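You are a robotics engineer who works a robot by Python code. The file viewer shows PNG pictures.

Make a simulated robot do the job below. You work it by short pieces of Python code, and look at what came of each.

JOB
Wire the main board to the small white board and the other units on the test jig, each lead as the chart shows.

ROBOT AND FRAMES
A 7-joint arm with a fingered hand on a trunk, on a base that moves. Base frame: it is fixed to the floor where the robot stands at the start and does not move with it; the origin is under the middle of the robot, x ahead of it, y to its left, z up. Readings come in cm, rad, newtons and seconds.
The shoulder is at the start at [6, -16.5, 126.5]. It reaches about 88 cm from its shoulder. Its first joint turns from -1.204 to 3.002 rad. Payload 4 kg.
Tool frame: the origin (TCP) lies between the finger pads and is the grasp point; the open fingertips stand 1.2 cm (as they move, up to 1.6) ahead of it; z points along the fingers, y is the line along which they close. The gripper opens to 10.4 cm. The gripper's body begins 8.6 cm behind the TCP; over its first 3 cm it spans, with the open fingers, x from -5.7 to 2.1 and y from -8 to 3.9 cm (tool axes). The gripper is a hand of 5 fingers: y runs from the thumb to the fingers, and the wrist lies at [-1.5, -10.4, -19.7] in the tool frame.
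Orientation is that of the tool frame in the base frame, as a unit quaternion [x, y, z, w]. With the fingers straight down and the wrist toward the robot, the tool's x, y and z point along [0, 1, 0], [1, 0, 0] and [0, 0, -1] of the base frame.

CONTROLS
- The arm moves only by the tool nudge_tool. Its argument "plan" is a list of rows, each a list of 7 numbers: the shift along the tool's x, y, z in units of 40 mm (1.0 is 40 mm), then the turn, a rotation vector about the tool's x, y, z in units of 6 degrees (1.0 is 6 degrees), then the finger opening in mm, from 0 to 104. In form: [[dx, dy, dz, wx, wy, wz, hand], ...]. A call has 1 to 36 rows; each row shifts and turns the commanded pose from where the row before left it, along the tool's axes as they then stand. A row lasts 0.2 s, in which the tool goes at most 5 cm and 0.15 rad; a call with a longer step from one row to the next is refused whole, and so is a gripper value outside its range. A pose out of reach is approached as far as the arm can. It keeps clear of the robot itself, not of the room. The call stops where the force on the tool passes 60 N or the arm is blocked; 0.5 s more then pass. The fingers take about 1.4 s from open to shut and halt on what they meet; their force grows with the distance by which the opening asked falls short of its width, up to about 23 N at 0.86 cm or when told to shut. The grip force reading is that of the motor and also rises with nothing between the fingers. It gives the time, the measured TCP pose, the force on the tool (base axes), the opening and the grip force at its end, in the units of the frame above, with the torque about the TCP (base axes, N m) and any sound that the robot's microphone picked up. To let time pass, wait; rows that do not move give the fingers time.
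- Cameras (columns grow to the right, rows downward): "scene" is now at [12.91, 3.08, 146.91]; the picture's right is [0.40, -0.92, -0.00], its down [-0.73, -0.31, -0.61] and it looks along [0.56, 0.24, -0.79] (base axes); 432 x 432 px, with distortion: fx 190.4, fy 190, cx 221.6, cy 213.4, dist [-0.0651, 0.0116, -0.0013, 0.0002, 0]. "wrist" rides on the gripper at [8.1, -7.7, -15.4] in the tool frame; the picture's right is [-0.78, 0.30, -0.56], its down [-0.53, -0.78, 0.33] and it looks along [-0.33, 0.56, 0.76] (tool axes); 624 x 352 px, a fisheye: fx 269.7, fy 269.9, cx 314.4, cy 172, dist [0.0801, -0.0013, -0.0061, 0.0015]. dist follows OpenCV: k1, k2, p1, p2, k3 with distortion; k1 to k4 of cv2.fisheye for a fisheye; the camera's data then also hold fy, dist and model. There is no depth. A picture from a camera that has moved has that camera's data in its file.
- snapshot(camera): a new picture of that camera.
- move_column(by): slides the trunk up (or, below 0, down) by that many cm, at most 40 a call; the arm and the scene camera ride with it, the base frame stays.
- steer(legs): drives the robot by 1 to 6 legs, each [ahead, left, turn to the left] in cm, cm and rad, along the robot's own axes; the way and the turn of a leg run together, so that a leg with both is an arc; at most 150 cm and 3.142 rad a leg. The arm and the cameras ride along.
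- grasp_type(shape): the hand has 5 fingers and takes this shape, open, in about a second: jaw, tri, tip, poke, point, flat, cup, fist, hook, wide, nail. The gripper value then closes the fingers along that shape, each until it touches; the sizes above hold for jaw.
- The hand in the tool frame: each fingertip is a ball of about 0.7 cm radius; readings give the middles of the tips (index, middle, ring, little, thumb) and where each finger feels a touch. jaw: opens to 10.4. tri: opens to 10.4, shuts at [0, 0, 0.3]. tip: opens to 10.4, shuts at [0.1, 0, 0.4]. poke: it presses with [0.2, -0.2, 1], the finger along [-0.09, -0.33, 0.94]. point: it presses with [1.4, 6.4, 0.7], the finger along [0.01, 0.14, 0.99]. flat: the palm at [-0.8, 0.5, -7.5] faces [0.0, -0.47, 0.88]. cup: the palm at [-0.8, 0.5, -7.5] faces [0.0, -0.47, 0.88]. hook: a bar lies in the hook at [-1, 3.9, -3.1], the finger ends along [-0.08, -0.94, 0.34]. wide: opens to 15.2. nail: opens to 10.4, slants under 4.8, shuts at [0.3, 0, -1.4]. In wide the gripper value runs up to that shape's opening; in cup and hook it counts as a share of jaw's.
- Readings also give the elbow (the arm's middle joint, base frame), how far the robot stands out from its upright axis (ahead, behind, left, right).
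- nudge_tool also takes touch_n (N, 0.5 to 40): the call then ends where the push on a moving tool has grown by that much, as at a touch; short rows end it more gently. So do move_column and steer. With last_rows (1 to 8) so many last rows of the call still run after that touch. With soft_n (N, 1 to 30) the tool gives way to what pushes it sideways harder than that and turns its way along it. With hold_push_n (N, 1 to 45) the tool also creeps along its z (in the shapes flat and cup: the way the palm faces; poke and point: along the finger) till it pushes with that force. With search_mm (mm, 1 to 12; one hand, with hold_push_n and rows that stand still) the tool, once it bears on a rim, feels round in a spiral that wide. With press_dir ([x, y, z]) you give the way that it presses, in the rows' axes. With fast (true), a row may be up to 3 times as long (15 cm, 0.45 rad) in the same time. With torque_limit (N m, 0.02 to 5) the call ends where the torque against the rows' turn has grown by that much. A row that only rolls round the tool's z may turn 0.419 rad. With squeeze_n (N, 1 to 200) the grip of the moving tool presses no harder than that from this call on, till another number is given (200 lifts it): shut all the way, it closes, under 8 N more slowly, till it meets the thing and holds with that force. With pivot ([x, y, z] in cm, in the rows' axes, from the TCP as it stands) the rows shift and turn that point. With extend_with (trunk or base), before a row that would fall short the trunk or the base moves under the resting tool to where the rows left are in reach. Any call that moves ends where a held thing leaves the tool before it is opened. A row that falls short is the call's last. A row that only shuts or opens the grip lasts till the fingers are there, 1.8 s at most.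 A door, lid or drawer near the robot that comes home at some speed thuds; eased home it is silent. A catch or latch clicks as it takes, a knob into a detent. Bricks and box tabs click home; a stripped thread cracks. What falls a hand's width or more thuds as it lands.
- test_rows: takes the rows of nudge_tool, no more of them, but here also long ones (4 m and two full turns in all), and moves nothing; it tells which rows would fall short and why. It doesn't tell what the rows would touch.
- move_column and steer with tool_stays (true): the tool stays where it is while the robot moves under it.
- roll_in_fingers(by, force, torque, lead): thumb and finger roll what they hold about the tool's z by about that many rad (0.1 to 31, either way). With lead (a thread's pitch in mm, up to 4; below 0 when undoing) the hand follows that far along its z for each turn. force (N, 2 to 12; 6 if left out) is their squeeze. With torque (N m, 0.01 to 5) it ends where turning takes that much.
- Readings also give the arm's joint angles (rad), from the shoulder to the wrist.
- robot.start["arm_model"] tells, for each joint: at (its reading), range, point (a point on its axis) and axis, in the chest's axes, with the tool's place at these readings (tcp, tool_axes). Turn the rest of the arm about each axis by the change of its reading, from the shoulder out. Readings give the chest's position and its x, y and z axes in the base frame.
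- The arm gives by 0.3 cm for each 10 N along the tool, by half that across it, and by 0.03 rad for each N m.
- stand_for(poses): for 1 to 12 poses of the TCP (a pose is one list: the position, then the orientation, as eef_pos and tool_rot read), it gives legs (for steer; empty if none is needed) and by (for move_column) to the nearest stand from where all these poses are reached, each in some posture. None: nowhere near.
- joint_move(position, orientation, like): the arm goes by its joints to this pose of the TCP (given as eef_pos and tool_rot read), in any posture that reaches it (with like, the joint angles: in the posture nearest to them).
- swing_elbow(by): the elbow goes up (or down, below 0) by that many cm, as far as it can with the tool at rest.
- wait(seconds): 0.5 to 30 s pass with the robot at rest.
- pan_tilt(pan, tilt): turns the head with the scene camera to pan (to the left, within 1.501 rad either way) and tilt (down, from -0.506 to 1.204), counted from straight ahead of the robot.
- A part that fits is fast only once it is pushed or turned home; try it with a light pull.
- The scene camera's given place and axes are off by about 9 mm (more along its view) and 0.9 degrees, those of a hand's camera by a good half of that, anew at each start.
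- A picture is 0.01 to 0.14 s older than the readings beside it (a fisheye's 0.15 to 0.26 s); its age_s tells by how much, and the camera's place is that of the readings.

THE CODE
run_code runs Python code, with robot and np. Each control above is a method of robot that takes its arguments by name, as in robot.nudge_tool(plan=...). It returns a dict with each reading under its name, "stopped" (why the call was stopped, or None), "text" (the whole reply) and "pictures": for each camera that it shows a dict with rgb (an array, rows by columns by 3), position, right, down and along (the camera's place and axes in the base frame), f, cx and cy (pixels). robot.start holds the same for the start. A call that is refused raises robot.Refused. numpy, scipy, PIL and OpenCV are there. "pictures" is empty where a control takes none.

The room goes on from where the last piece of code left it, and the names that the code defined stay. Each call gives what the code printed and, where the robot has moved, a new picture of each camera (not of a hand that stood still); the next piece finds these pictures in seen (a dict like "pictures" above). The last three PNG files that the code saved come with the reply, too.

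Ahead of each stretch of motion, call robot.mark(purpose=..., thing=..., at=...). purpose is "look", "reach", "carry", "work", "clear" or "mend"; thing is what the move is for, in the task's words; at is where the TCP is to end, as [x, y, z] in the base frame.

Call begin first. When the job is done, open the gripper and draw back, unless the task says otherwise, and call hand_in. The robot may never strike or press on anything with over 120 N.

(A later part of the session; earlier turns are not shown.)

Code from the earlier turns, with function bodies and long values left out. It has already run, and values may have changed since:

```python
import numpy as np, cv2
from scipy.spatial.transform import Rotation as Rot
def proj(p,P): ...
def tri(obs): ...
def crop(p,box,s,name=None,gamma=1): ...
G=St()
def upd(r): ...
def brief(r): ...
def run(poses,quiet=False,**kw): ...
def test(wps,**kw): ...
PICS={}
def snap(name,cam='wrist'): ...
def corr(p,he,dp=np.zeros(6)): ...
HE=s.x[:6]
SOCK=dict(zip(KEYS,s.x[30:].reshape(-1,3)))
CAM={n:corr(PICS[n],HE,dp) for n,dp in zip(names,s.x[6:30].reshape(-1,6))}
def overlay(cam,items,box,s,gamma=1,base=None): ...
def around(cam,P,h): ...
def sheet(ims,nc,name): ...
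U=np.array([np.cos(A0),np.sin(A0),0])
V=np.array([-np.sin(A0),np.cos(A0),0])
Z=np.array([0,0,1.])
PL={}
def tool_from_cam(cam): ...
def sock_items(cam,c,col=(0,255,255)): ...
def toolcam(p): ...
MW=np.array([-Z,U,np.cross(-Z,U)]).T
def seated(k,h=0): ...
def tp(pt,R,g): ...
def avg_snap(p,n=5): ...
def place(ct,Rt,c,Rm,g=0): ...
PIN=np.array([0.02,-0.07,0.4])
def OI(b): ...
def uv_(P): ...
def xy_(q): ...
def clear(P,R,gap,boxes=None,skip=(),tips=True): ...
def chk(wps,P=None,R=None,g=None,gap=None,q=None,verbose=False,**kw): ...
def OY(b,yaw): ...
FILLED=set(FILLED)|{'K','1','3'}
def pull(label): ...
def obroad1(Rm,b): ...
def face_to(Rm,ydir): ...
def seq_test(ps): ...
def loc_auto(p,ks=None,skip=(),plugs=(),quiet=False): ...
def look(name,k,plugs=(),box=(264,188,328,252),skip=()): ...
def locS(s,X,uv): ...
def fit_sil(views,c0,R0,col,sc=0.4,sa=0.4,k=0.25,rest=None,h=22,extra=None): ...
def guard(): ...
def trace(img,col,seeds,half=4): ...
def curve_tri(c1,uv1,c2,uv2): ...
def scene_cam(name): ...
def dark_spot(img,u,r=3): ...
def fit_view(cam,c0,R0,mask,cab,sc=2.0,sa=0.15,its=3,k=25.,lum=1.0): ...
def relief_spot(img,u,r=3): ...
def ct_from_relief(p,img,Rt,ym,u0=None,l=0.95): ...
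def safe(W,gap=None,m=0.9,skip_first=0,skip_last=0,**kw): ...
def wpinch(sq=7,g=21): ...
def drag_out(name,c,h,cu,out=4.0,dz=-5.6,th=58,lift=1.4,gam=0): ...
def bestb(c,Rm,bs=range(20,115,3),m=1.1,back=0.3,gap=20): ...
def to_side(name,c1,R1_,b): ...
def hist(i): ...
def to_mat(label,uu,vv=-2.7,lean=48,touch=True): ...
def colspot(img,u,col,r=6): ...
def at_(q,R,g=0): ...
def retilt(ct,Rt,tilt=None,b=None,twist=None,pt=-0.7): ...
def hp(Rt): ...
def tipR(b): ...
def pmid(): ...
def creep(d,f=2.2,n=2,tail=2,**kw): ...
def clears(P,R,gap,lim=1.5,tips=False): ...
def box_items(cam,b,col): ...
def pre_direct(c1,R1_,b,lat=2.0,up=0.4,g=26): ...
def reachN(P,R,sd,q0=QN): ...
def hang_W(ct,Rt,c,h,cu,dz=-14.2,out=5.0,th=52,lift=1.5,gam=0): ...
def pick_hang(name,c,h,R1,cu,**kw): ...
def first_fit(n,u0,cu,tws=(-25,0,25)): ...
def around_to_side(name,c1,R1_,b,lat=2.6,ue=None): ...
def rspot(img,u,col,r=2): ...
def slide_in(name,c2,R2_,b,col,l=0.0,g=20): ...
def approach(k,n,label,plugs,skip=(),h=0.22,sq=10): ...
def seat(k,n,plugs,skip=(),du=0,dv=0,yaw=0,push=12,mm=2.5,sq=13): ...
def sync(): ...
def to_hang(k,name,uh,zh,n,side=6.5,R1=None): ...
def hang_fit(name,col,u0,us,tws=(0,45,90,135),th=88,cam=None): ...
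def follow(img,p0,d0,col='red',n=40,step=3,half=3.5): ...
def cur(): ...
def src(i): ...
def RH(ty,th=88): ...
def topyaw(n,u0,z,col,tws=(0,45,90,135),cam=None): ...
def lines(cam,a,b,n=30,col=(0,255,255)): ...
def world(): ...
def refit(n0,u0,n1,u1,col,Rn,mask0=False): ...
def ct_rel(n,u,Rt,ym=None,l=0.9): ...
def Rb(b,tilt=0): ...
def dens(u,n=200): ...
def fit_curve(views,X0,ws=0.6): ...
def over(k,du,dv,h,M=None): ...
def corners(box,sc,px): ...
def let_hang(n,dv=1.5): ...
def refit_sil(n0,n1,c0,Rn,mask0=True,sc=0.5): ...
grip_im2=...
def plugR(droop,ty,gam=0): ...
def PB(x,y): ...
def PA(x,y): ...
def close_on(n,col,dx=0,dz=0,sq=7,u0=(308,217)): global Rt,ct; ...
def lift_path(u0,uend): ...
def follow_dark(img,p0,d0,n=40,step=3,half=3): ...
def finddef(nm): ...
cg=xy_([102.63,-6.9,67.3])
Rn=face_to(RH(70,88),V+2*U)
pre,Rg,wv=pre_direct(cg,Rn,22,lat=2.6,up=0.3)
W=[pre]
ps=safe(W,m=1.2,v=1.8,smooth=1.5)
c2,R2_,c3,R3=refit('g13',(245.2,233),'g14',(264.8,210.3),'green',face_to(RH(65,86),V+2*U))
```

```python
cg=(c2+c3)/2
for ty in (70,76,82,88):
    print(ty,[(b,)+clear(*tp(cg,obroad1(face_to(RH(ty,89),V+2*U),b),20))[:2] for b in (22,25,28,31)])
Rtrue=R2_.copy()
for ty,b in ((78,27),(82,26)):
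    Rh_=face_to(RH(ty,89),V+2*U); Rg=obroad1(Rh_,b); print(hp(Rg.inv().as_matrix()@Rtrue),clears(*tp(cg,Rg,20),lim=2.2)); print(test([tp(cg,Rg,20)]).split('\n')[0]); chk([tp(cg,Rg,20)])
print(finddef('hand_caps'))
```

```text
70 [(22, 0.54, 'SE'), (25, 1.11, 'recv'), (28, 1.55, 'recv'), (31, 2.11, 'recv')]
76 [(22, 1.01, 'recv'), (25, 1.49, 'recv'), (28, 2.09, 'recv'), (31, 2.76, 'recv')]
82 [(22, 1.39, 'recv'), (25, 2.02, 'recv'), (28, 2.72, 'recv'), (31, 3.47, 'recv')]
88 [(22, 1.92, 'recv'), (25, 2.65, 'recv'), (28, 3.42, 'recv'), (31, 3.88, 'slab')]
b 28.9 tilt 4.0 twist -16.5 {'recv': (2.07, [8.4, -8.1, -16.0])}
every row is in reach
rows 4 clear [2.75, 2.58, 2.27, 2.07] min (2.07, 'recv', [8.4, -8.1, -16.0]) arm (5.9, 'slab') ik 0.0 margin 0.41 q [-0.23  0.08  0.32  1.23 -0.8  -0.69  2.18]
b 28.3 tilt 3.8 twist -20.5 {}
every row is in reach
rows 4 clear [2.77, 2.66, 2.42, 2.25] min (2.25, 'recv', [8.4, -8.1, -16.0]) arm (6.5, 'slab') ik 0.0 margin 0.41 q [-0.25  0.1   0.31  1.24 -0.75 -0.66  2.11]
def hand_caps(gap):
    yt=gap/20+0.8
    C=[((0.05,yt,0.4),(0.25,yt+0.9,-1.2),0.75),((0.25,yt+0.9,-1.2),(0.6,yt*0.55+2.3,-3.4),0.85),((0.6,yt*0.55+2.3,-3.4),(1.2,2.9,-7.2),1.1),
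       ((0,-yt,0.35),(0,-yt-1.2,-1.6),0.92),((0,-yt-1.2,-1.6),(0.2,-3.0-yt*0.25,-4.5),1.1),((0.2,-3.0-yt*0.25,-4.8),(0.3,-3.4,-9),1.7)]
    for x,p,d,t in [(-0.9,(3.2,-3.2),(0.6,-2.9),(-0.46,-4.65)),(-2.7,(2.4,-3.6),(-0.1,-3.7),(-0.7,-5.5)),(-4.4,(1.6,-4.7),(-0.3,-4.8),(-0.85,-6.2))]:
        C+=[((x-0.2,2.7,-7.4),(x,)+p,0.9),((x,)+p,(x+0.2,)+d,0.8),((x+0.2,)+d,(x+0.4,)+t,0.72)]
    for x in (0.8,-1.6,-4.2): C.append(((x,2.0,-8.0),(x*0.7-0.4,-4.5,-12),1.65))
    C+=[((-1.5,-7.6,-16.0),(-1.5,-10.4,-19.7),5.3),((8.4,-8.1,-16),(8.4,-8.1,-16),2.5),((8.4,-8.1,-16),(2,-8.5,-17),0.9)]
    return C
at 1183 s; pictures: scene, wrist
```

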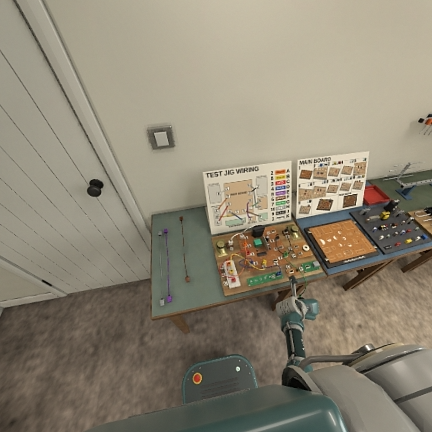

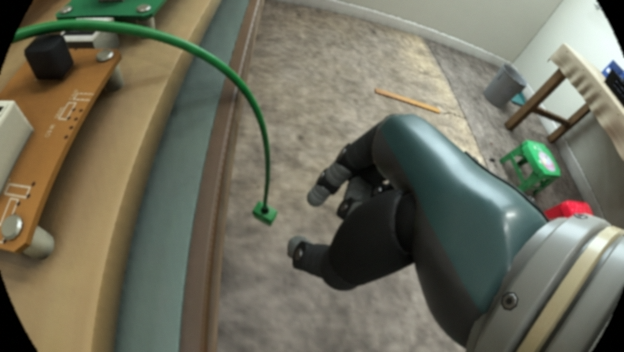

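```python
Rh_=face_to(RH(78,89),V+2*U); Rg=obroad1(Rh_,25); wv=Rtrue[:,1]*np.sign(Rtrue[:,1]@-Rg.apply([1.,0,0])); tgt=cg-0.1*Rtrue[:,0]
W=[tp(tgt+2.3*wv+0.5*Z,Rg,25),tp(tgt+1.2*wv,Rg,23),tp(tgt,Rg,21)]; ps=safe(W,m=1.2,v=1.2,smooth=1); chk(W)
if ps:
    r=run(ps,touch_n=3); p=snap('tmp'); p=snap('g15'); ct=Rg.inv().apply(cg-W[-1][0]); Rt=Rg.inv().as_matrix()@Rtrue; print(ct,hp(Rt))
    u=rspot(avg_snap(p,3),proj(toolcam(p),ct-0.9*Rt[:,0])[0],'green',4); print(u,ct_rel('g15',u,Rt)); grip_im2(p,ct,Rt,0.7)
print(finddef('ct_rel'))
```

```text
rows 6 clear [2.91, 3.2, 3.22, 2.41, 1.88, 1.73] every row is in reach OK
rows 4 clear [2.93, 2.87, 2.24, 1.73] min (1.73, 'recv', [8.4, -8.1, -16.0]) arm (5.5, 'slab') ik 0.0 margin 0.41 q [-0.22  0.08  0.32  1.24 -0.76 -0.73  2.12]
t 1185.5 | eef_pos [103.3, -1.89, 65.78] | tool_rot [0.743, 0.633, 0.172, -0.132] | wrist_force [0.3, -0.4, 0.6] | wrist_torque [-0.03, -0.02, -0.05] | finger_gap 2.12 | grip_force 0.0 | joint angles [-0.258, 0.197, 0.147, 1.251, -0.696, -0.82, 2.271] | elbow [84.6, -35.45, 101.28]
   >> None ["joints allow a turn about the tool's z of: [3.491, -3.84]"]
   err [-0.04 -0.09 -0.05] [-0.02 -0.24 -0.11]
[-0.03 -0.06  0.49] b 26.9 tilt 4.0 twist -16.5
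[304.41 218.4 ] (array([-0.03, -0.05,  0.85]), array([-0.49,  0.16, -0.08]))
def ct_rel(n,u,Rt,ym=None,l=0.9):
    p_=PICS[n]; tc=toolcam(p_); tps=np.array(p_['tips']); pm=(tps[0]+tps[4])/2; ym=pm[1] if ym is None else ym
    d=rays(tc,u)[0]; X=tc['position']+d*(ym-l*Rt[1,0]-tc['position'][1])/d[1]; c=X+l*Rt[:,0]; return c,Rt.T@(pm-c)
at 1185 s; pictures: scene, wrist, a.png
```

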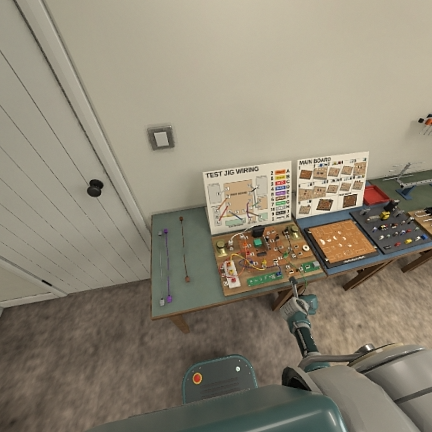

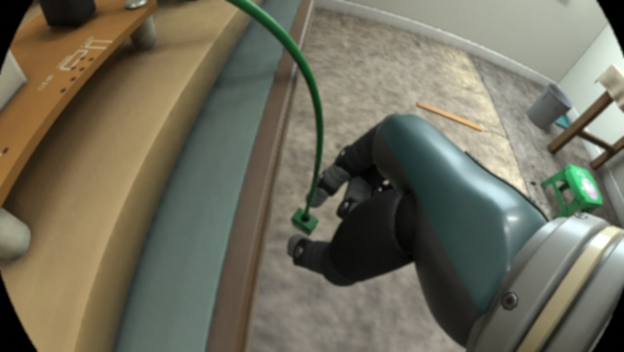

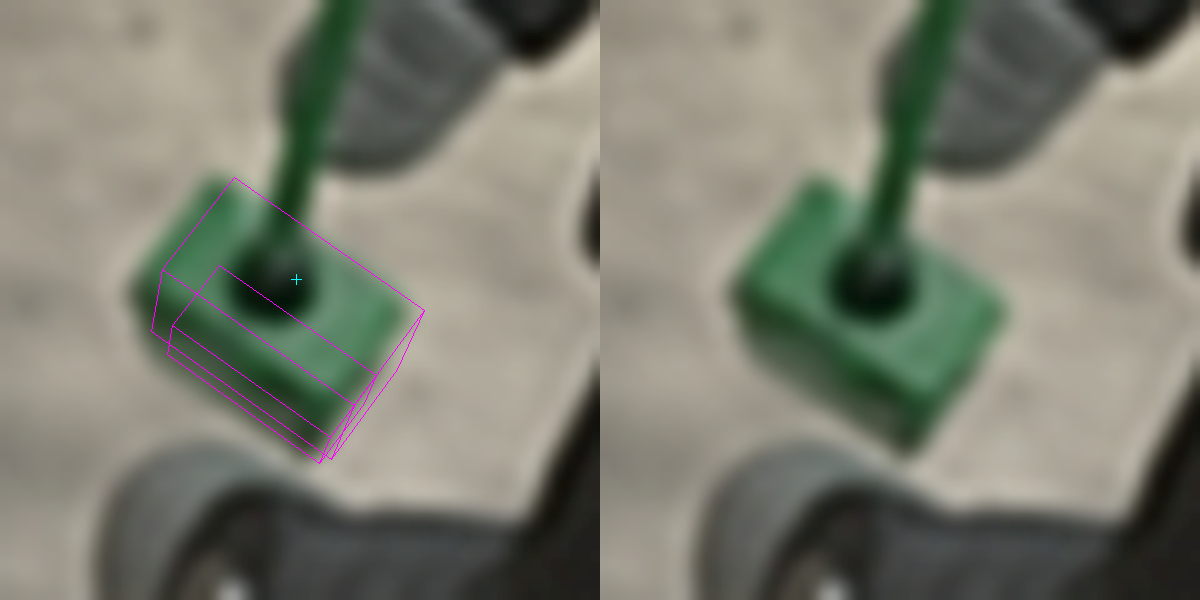

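```python
cm15=corr(PICS['g15'],HE); cm15['rgb']=avg_snap(PICS['g15'],3).astype(np.uint8); c13=corr(PICS['g13'],HE); c14=CAM['g14']
for vs in ([(c13,(244.21,232.56)),(c14,(264.07,210.49)),(cm15,u)],[(c13,(244.21,232.56)),(cm15,u)],[(c14,(264.07,210.49)),(cm15,u)]):
    X,e=tri(vs); c_=X+0.9*Rtrue[:,0]; Pm=np.array(G.r['eef_pos']); Rm_=Rot.from_quat(G.r['tool_rot']); ct_=Rm_.inv().apply(c_-Pm); print(uv_(c_),ct_,Rt.T@(PIN-ct_),e)
print(PIN,G.r['fingertips'])
```

```text
[103.06  -6.51  65.36] [ 0.02 -0.09  0.47] [-0.07  0.02 -0.04] [array([-0.1,  0. ]), array([ 0.8, -0.2]), array([-0.8,  0.1])]
[103.02  -6.55  65.48] [ 0.03 -0.12  0.34] [ 0.06 -0.03 -0.04] [array([-0. ,  0.1]), array([-0. , -0.1])]
[101.84  -6.28  68.05] [ 1.14 -1.27 -2.  ] [ 2.72 -0.38 -0.95] [array([ 0. , -0.3]), array([-0. ,  0.3])]
[ 0.02 -0.07  0.4 ] [[0.06, 1.83, 0.42], [-0.88, -0.39, -4.66], [-2.55, -0.64, -5.53], [-3.58, -0.78, -6.26], [0.01, -1.94, 0.24]]
at 1185 s; pictures: none, as the robot has not moved
```

```python
Rt=Rb(27); close_on('g16','green',dx=0.1,dz=-0.08)
```

```text
t 1186.7 | eef_pos [103.29, -1.83, 66.02] | tool_rot [0.743, 0.633, 0.172, -0.132] | wrist_force [-0.2, 0.2, 0.5] | wrist_torque [-0.02, 0.04, 0.03] | finger_gap 0.52 | grip_force 6.9 | joint angles [-0.258, 0.197, 0.148, 1.257, -0.693, -0.824, 2.264] | elbow [84.72, -35.32, 101.22]
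   >> None ['touch: [[0.06, 0.48, 0.37], -, -, -, [-0.02, -0.57, 0.32]]', "joints allow a turn about the tool's z of: [3.491, -3.84]"]
[[0.04, 0.87, 0.43], [-0.92, -0.32, -4.93], [-2.48, -0.72, -5.76], [-3.62, -0.74, -6.33], [0.02, -1.08, 0.25]]
[305.97 218.71] ct [-0.12 -0.1   0.8 ] pin in plug [-0.48  0.07  0.  ] b 27.0 tilt -3.3 twist 3.5
at 1187 s; pictures: scene, wrist, a.png
```

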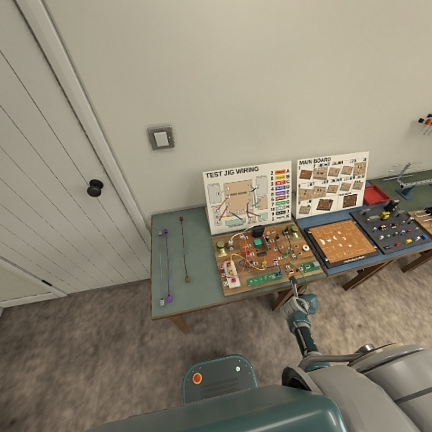

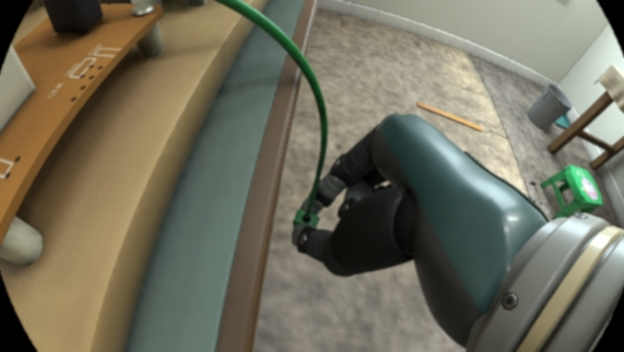

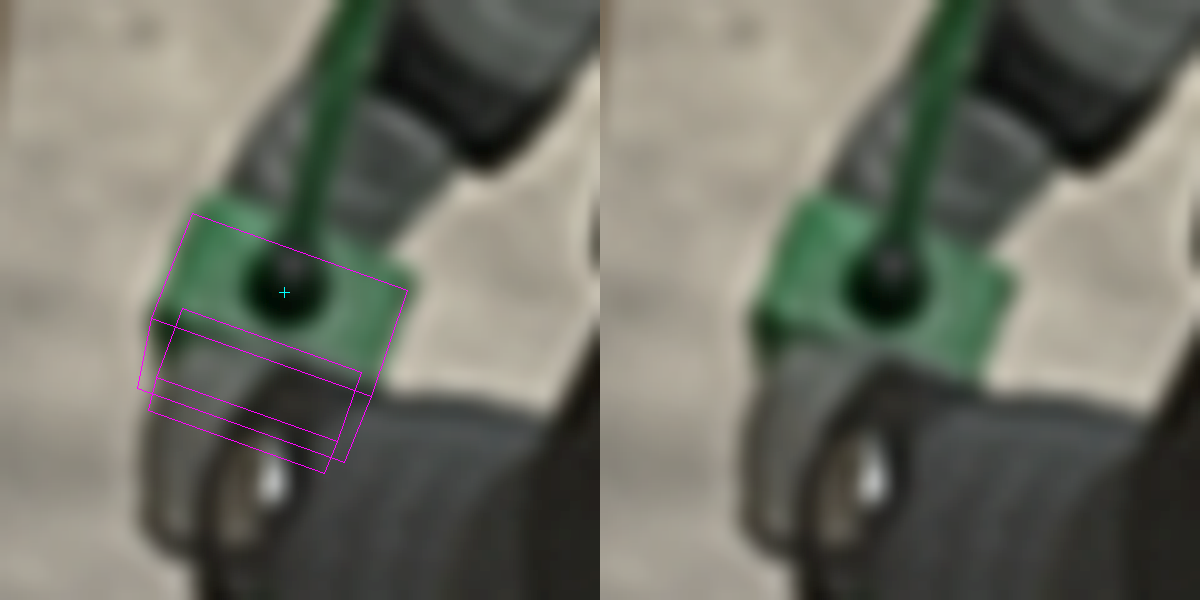

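```python
ct,pp=ct_rel('g16',(306.2,217.8),Rb(27)); print(ct,pp)
Rt=retilt(ct,Rb(27),tilt=-2,twist=1)[1]; k='G'; sync()
hv=place(ct,Rt,seated(k,0.71+0.8),MW); RA=hv[1]; print(clears(*place(ct,Rt,seated(k),MW),lim=2))
for tl in (-20,-12,-6):
    Q=Rot.from_rotvec(np.radians(tl)*U)
    W=[at_([103.3,-9,66.5],G.R),at_([103.5,-10.5,80],OY(25,-90)),at_([106,-4,89],OY(27,-55)),at_([109,8,91.5],OY(27,-20)),at_([107.5,21,90],RA),at_([105,19.5,89],Q*RA),at_([104.9,13,86.5],Q*RA),at_([104.9,10.9,84.5],RA)]
    ps=safe(W,gap=7,v=2.6,acc=3,m=0.8,smooth=2); chk(W,gap=7,v=2.6)
    if ps: break
print(tl,len(ps))
```

```text
[-0.05 -0.11  0.66] [-0.32  0.07 -0.  ]
{'cyl': (0.94, [0.0, -2.0, -1.6]), 'SG': (1.66, [0.0, -1.8, -1.2]), 'SH': (1.73, [0.0, -1.8, -1.2])}
rows 33 clear [2.22, 3.34, 4.75, 5.03, 4.91, 4.82, 5.14, 5.34, 5.52, 6.0, 5.32, 5.5, 5.99, 6.56, 6.93, 7.42, 8.06, 8.15, 8.06, 7.93, 7.98, 7.49, 6.87, 6.43, 5.8, 5.0, 4.23, 4.14, 3.89, 3.41, 2.8, 2.49, 2.39] every row is in reach OK
rows 32 clear [2.41, 4.1, 4.88, 5.04, 4.73, 4.98, 5.21, 5.43, 5.66, 5.57, 5.31, 5.74, 6.28, 6.7, 7.18, 7.76, 8.15, 8.14, 7.93, 8.1, 7.67, 7.13, 6.65, 6.19, 5.39, 4.61, 4.1, 3.93, 3.85, 3.02, 2.54, 2.39] min (2.39, 'cyl', [0.0, -1.2, 0.4]) arm (6.2, 'slab') ik 0.0 margin 0.24 q [ 0.64  1.15 -1.29  0.98 -0.38  0.58  2.13]
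-20 33
at 1187 s; pictures: scene, wrist
```

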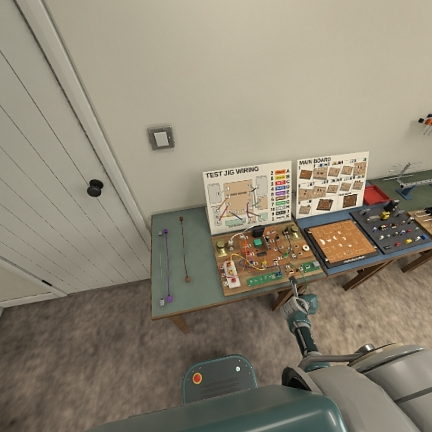

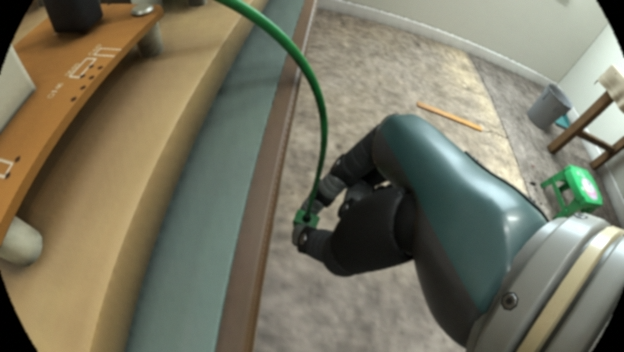

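```python
W1=W[:6]; ps=safe(W1,gap=7,v=2.6,acc=3,m=0.8,smooth=2)
if ps:
    robot.mark(purpose="carry",thing="green lead, free plug, to socket G",at=place(ct,Rt,seated(k,1.4),MW)[0].tolist())
    r=run(ps,touch_n=6,squeeze_n=8); print(r['fingertips']); p=snap('tmp'); p=snap('g17'); s=snap('sg17','scene'); sheet([crop(p,(150,120,400,352),4,gamma=0.7),crop(s,(260,215,340,295),11,gamma=0.7)],2,'a.png')
```

```text
rows 27 clear [2.23, 3.37, 4.76, 5.05, 4.87, 4.85, 5.15, 5.37, 5.54, 5.85, 5.29, 5.59, 6.12, 6.6, 7.06, 7.59, 8.16, 8.16, 7.97, 8.04, 7.73, 7.2, 6.69, 6.23, 5.6, 5.26, 5.16] every row is in reach OK
t 1210.4 | eef_pos [104.82, 24.91, 89.5] | tool_rot [0.019, 0.963, -0.141, -0.23] | wrist_force [-0.3, -1.2, -0.1] | wrist_torque [-0.01, -0.01, 0.01] | finger_gap 0.6 | grip_force 8.5 | joint angles [1.073, 0.73, -1.41, 0.253, -0.878, 1.093, 2.553] | elbow [98.5, -5.25, 121.21]
   >> None ['touch: [[0.27, 0.44, 0.38], -, -, -, [0.08, -0.65, 0.26]]', "joints allow a turn about the tool's z of: [0.175, 0.0]"]
   err [ 0.61  0.2  -0.05] [ 1.71  0.5  -0.09]
[[0.15, 0.87, 0.44], [-0.89, -0.22, -5.84], [-2.48, -0.49, -6.67], [-3.71, -0.59, -7.02], [0.12, -1.06, 0.35]]
at 1210 s; pictures: scene, wrist, a.png
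```

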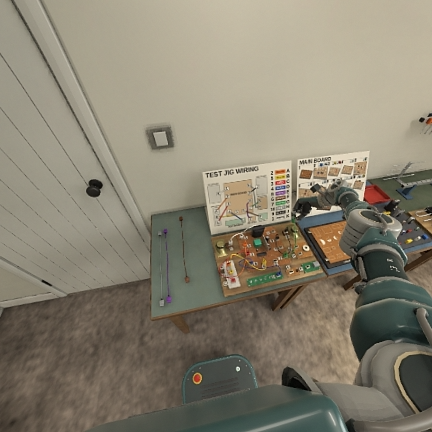

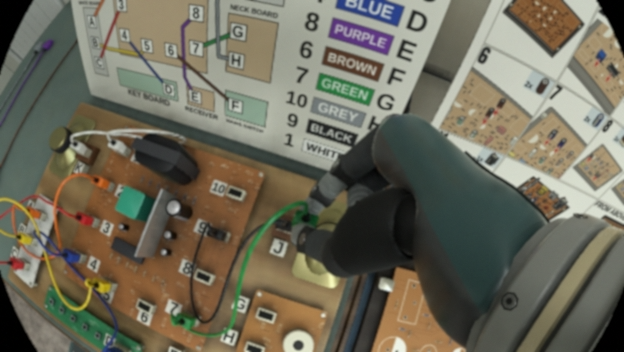

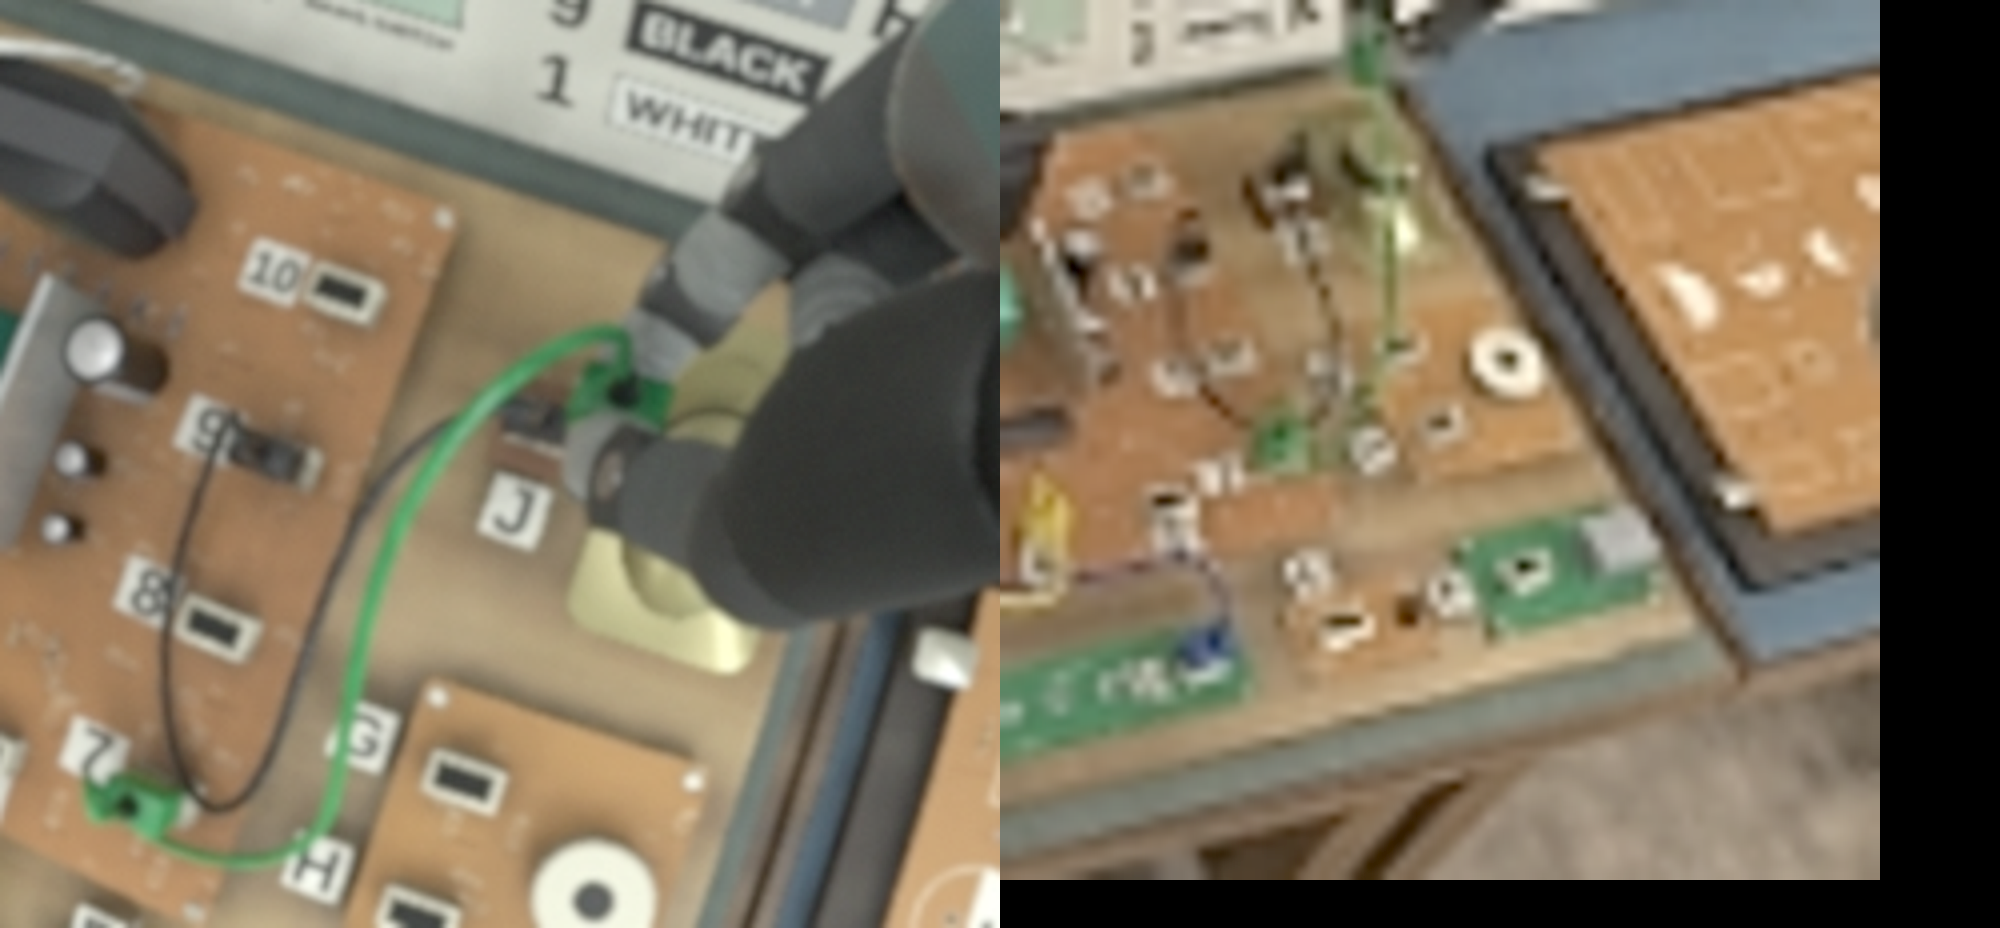

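```python
sync(); W2=[at_([105.6,16,86.2],Q*RA),at_([105.2,12.5,84.6],Rot.from_rotvec(np.radians(-8)*U)*RA),hv]
ps=safe(W2,gap=7,v=1.8,acc=2,m=0.8,smooth=1.5); chk(W2,gap=7,v=1.8); print(test(W2+[place(ct,Rt,seated(k,-0.3),MW)]))
if ps:
    r=run(ps,touch_n=5); print(r['fingertips']); p=snap('tmp'); p=look('g18',k,plugs=[],box=(264,184,344,264))
```

```text
rows 8 clear [4.91, 4.09, 3.14, 2.88, 2.61, 2.28, 1.82, 1.58] every row is in reach OK
rows 8 clear [4.91, 4.09, 3.17, 2.91, 2.6, 2.27, 1.82, 1.58] min (1.58, 'SG', [0.0, -1.2, 0.4]) arm (13.3, 'switch') ik 0.01 margin 0.09 q [ 0.52  1.12 -1.11  0.98 -0.5   0.59  2.18]
every row is in reach
fingertips at the last pose, as now bent (base frame): [[103.9, 16.3, 82.0], [107.8, 15.3, 87.1], [109.5, 15.1, 87.0], [110.8, 15.0, 86.8], [104.1, 14.5, 82.0]]
t 1215.9 | eef_pos [104.25, 15.57, 84.15] | tool_rot [-0.021, 0.972, 0.014, -0.232] | wrist_force [0.7, -0.6, 0.9] | wrist_torque [-0.05, 0.03, 0.04] | finger_gap 0.6 | grip_force 7.9 | joint angles [0.524, 1.136, -1.11, 1.009, -0.51, 0.574, 2.183] | elbow [107.68, -20.06, 120.18]
   >> None ['touch: [[0.23, 0.29, 0.45], -, -, -, [0.09, -0.64, 0.18]]', "joints allow a turn about the tool's z of: [0.349, -0.524]"]
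   err [-0.26 -0.19  0.19] [ 0.13 -0.18  0.27]
[[0.15, 0.87, 0.44], [-0.89, -0.22, -5.84], [-2.48, -0.49, -6.67], [-3.71, -0.59, -7.02], [0.12, -1.06, 0.35]]
loc d [0.18 0.16 0.08] {'6': 0.1, '8': 0.1, '10': 0.1, 'E': 0.1, 'H': 0.1}
nose [-0.14 -0.09  0.92] pinch over socket [-0.18 -0.17  2.7 ]
at 1216 s; pictures: scene, wrist, a.png
```

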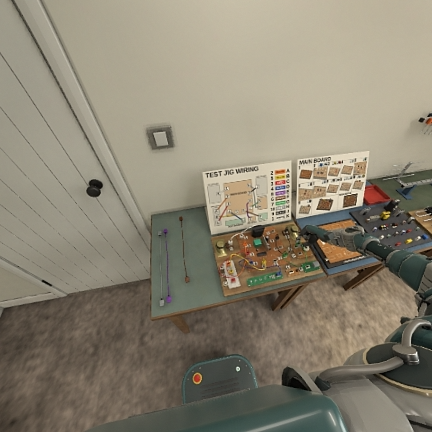

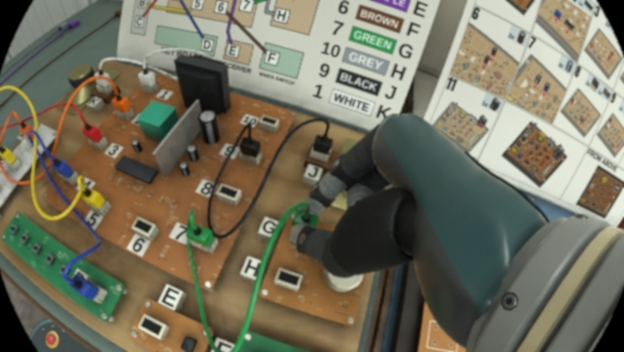

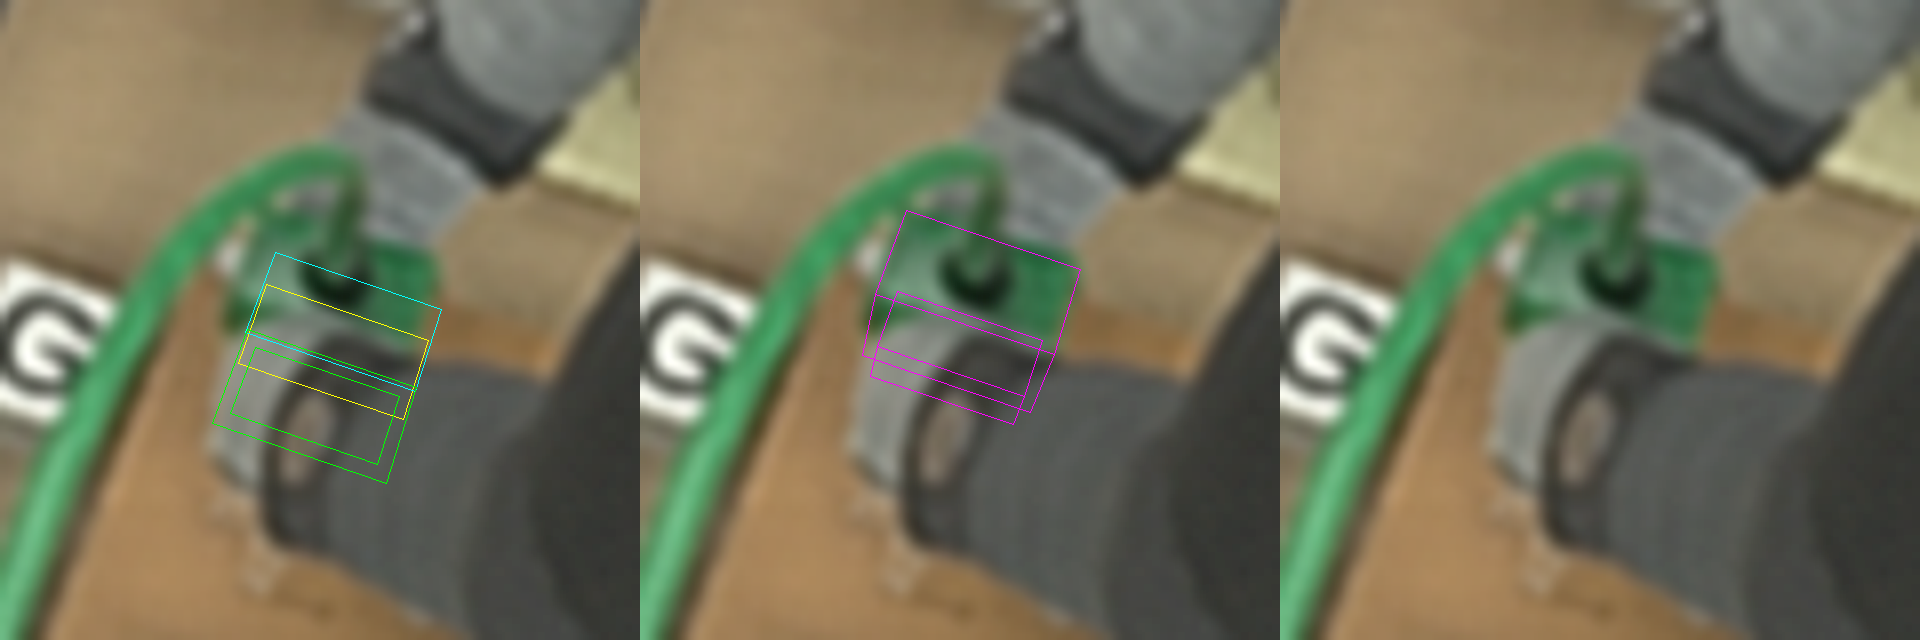

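```python
img=avg_snap(PICS['g18'],3); u=rspot(img,(305.8,218.6),'green',4); print(u,ct_rel('g18',u,Rt),ct_rel('g18',(305.6,218.0),Rt),ct,hp(tipR(27)))
c17=loc_auto(PICS['g17'],skip=['J']); CAM['g17']=c17
sheet([overlay(c17,sock_items(c17,SOCK[k_],(0,255,0)),around(c17,SOCK[k_],16),12,0.8) for k_ in ('G','H','8','10')],4,'a.png')
```

```text
[306.51 219.88] (array([-0.29, -0.1 ,  0.99]), array([-0.73, -0.11,  0.02])) (array([-0.09, -0.1 ,  0.82]), array([-0.48, -0.01,  0.02])) [-0.05 -0.11  0.66] b 27.0 tilt -4.4 twist 5.6
loc d [0.21 0.02 0.15] {'6': 0.0, '8': 0.2, '10': 0.1, 'G': 0.1}
at 1216 s; pictures: a.png
```

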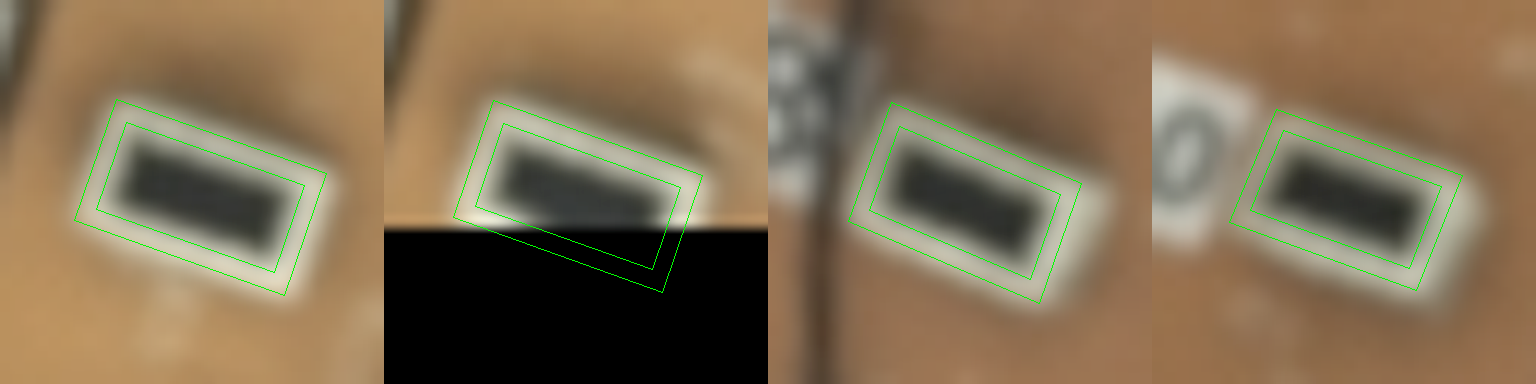

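```python
ct=np.array([-0.03,-0.1,0.7]); Rt=retilt(ct,Rt,tilt=-3,twist=2)[1]; G.P,G.R=tool_from_cam(CAM['g18'])
p=approach(k,'g19',"green lead, plug into socket G",[],h=0.22)
```

```text
t 1216.9 | eef_pos [104.45, 15.7, 83.32] | tool_rot [-0.012, 0.971, 0.023, -0.236] | wrist_force [-0.6, -0.3, 0.1] | wrist_torque [0.0, 0.01, -0.01] | finger_gap 0.63 | grip_force 9.6 | joint angles [0.496, 1.117, -1.082, 0.986, -0.475, 0.565, 2.149] | elbow [107.44, -19.93, 119.56]
   >> None ['touch: [[0.25, 0.4, 0.42], -, -, -, [0.24, -0.46, 0.31]]', "joints allow a turn about the tool's z of: [0.349, -0.524]"]
   err [-0.1  -0.04 -0.09] [-0.12  0.28  0.04]
[[0.15, 0.87, 0.44], [-0.89, -0.22, -5.84], [-2.48, -0.49, -6.67], [-3.71, -0.59, -7.02], [0.12, -1.06, 0.35]]
loc d [0.2  0.08 0.  ] {'6': 0.1, '8': 0.2, '10': 0.1, 'E': 0.1, 'H': 0.2}
nose [-0.   -0.2   0.25] pinch over socket [-0.09 -0.15  2.07]
at 1217 s; pictures: scene, wrist, a.png
```

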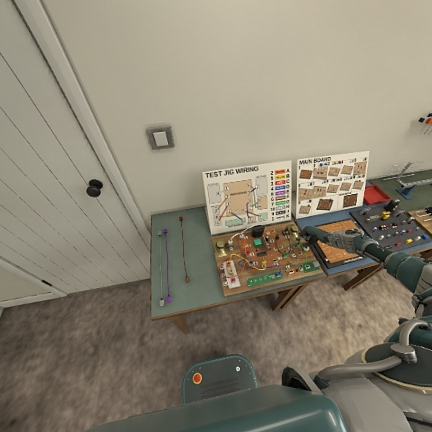

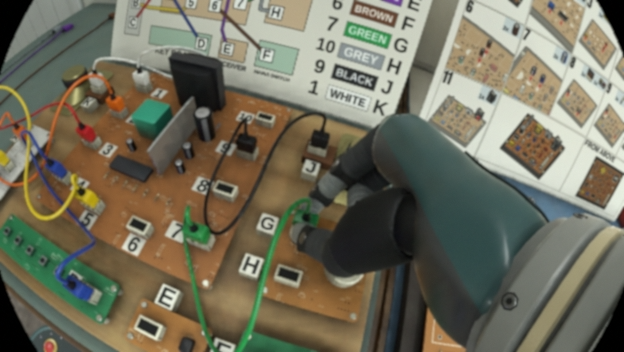

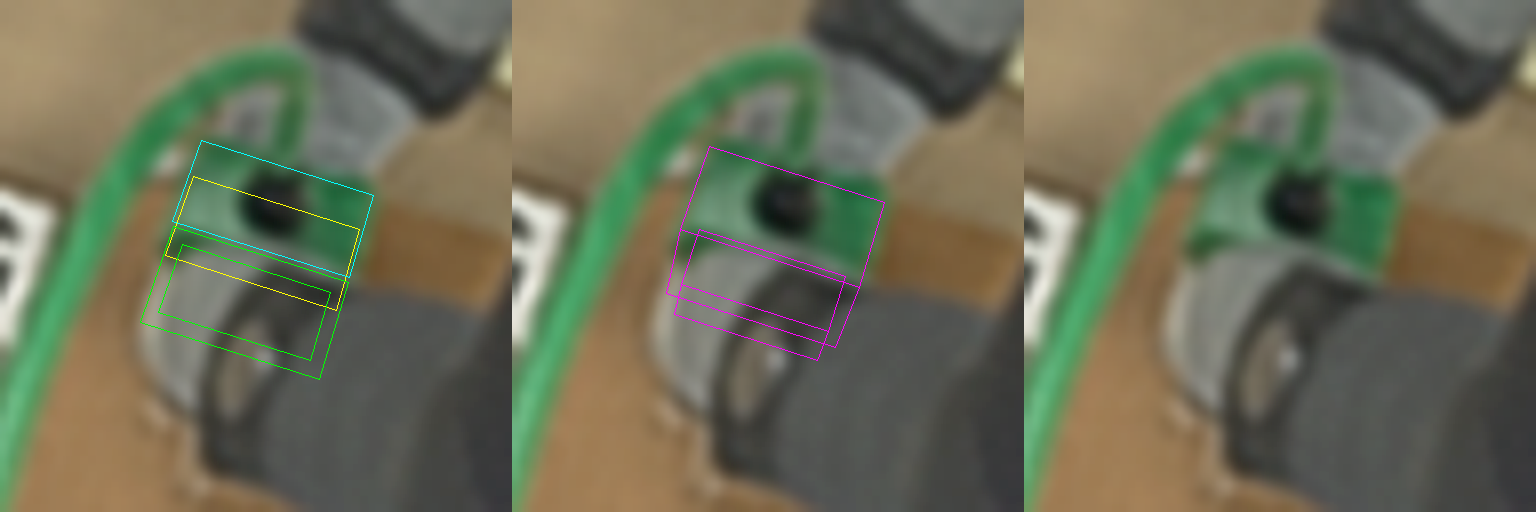

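```python
ok=seat(k,'g20',[],du=0.0,dv=0.16,yaw=0); print(ok)
```

```text
down [104.42, 15.7, 82.76] [1.1, -0.9, 0.5] True
t 1225.7 | eef_pos [104.48, 15.8, 82.13] | tool_rot [-0.011, 0.969, 0.03, -0.244] | wrist_force [0.0, -2.2, 4.6] | wrist_torque [0.01, 0.02, -0.03] | finger_gap 0.51 | grip_force 12.7 | joint angles [0.482, 1.066, -1.051, 0.904, -0.443, 0.607, 2.091] | elbow [106.59, -19.79, 118.19]
   >> stopped in row 6: it sank and bears again, or is held from two sides; the commanded pose is now the measured one ['mean force: [-0.51, -0.91, 5.91]', 'touch: [[0.19, 0.43, 0.45], -, -, -, [0.01, -0.48, 0.38]]', "joints allow a turn about the tool's z of: [0.349, -0.349]", 'the tool went since the first touch: [-0.01, -0.04, -0.54]', 'heard: snap', 'stopped in row 6: it sank and bears again, or is held from two sides; the commanded pose is now the measured one']
[[0.13, 0.86, 0.43], [-0.89, -0.22, -5.84], [-2.48, -0.49, -6.67], [-3.71, -0.59, -7.02], [0.04, -1.05, 0.37]]
loc d [ 0.13 -0.05 -0.03] {'6': 0.1, '8': 0.2, '10': 0.1, 'E': 0.1, 'H': 0.2}
nose [-0.05  0.06 -1.03] pinch over socket [0.   0.1  0.68]
True
at 1226 s; pictures: scene, wrist, a.png
```

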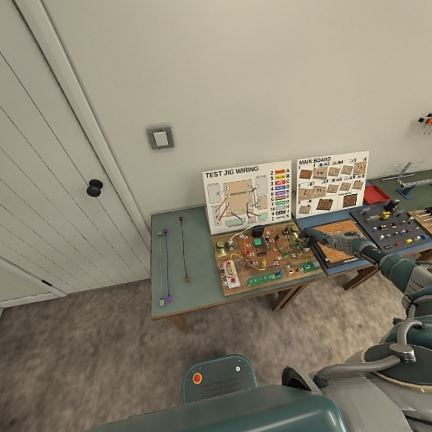

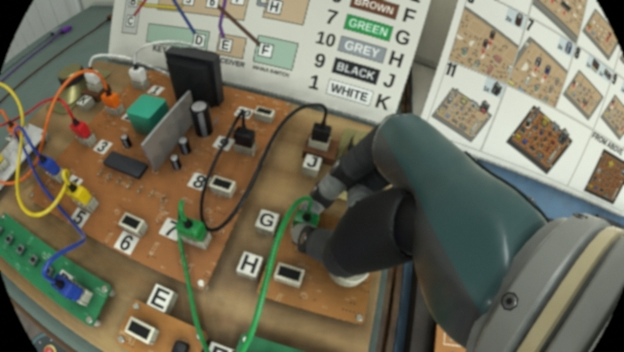

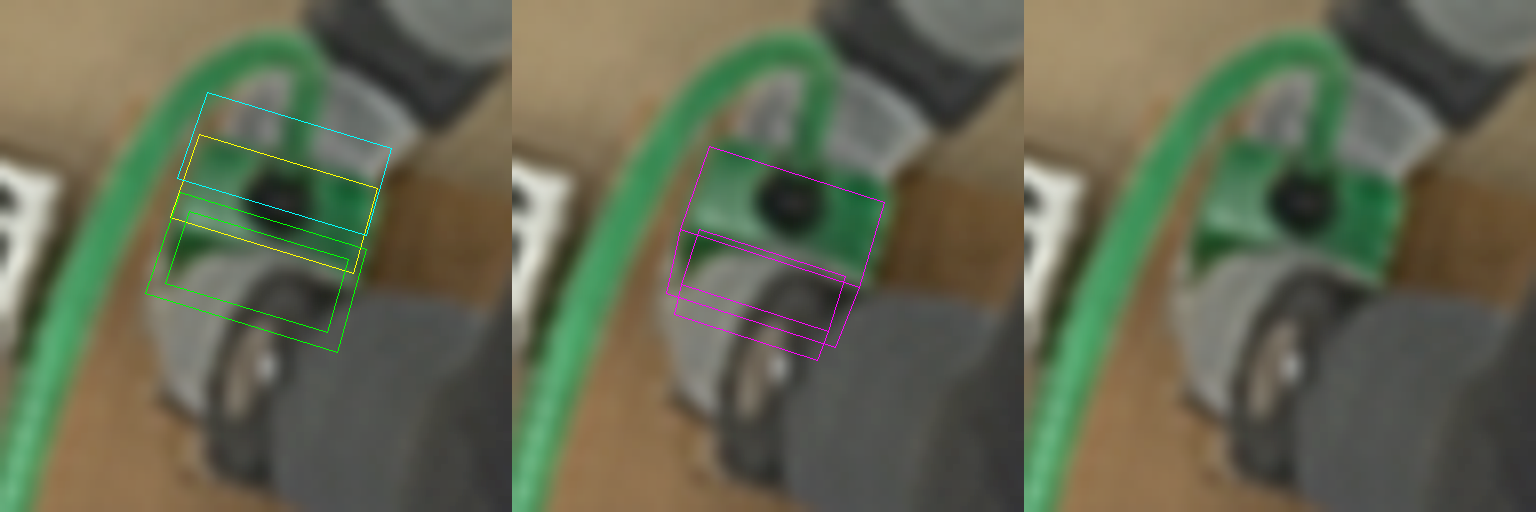

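```python
FILLED.add(k); sync(); r=pull('green lead, plug in socket G')
held=r['wrist_force'][2]<-2; sync()
W=[(G.P+2.0*Z+0.6*U,G.R,14),(G.P+5*Z+1.5*U-0.3*V,G.R,14)]
G.g=14; ps=safe(W,m=0.3,skip_first=2,v=2.0); G.g=0
if ps and held:
    robot.mark(purpose="clear",thing="green lead, plug in socket G",at=(W[-1][0]+6.5*Z).tolist())
    r=run([(G.P,G.R,14)],quiet=True); r=run(ps,touch_n=5); r=upd(robot.move_column(by=6.5)); brief(r); sync()
    p=snap('tmp'); p=snap('p0'); s=snap('sp0','scene'); sheet([crop(p,(130,150,370,352),4,gamma=0.7),crop(s,(230,215,320,300),9,gamma=0.7)],2,'a.png')
    crop(s,(150,215,210,315),10,'b.png',gamma=0.7)
    for n_ in ('purple','grey','brown'): print(n_,uv_(PL[n_][0]),np.degrees(PL[n_][1]))
```

```text
t 1227.2 | eef_pos [104.35, 15.69, 82.41] | tool_rot [-0.011, 0.969, 0.029, -0.244] | wrist_force [-1.0, -1.3, -6.8] | wrist_torque [0.02, 0.0, -0.02] | finger_gap 0.43 | grip_force 13.2 | joint angles [0.478, 1.082, -1.054, 0.93, -0.445, 0.593, 2.1] | elbow [106.42, -19.71, 118.34]
   >> None ['touch: [[0.07, 0.46, 0.38], -, -, -, [-0.17, -0.64, 0.26]]', "joints allow a turn about the tool's z of: [0.349, -0.349]"]
rows 5 clear [-0.06, 0.2, 1.63, 2.85, 3.27] every row is in reach OK
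t 1232.1 | eef_pos [106.0, 15.59, 87.75] | tool_rot [-0.011, 0.969, 0.03, -0.244] | wrist_force [-0.4, -0.6, -0.8] | wrist_torque [0.01, -0.02, 0.0] | finger_gap 1.4 | grip_force 0.1 | joint angles [0.518, 1.213, -1.082, 1.061, -0.466, 0.595, 2.199] | elbow [108.52, -20.99, 122.47]
   >> None ["joints allow a turn about the tool's z of: [0.349, -0.524]"]
   err [0.14 0.13 0.34] [ 0.11  0.   -0.03]
t 1233.5 | eef_pos [106.07, 15.54, 94.1] | tool_rot [-0.011, 0.969, 0.03, -0.244] | wrist_force [-0.5, 0.4, -0.4] | wrist_torque [0.0, -0.01, 0.0] | finger_gap 1.4 | grip_force 0.1 | joint angles [0.524, 1.216, -1.087, 1.065, -0.463, 0.593, 2.201] | elbow [108.62, -21.1, 128.84]
purple [47.49  1.49 78.52] -87.7542996913692
grey [44.7   0.66 78.51] -86.13329936347883
brown [55.23  7.95 78.51] -85.88014660518384
at 1233 s; pictures: scene, wrist, a.png, b.png
```

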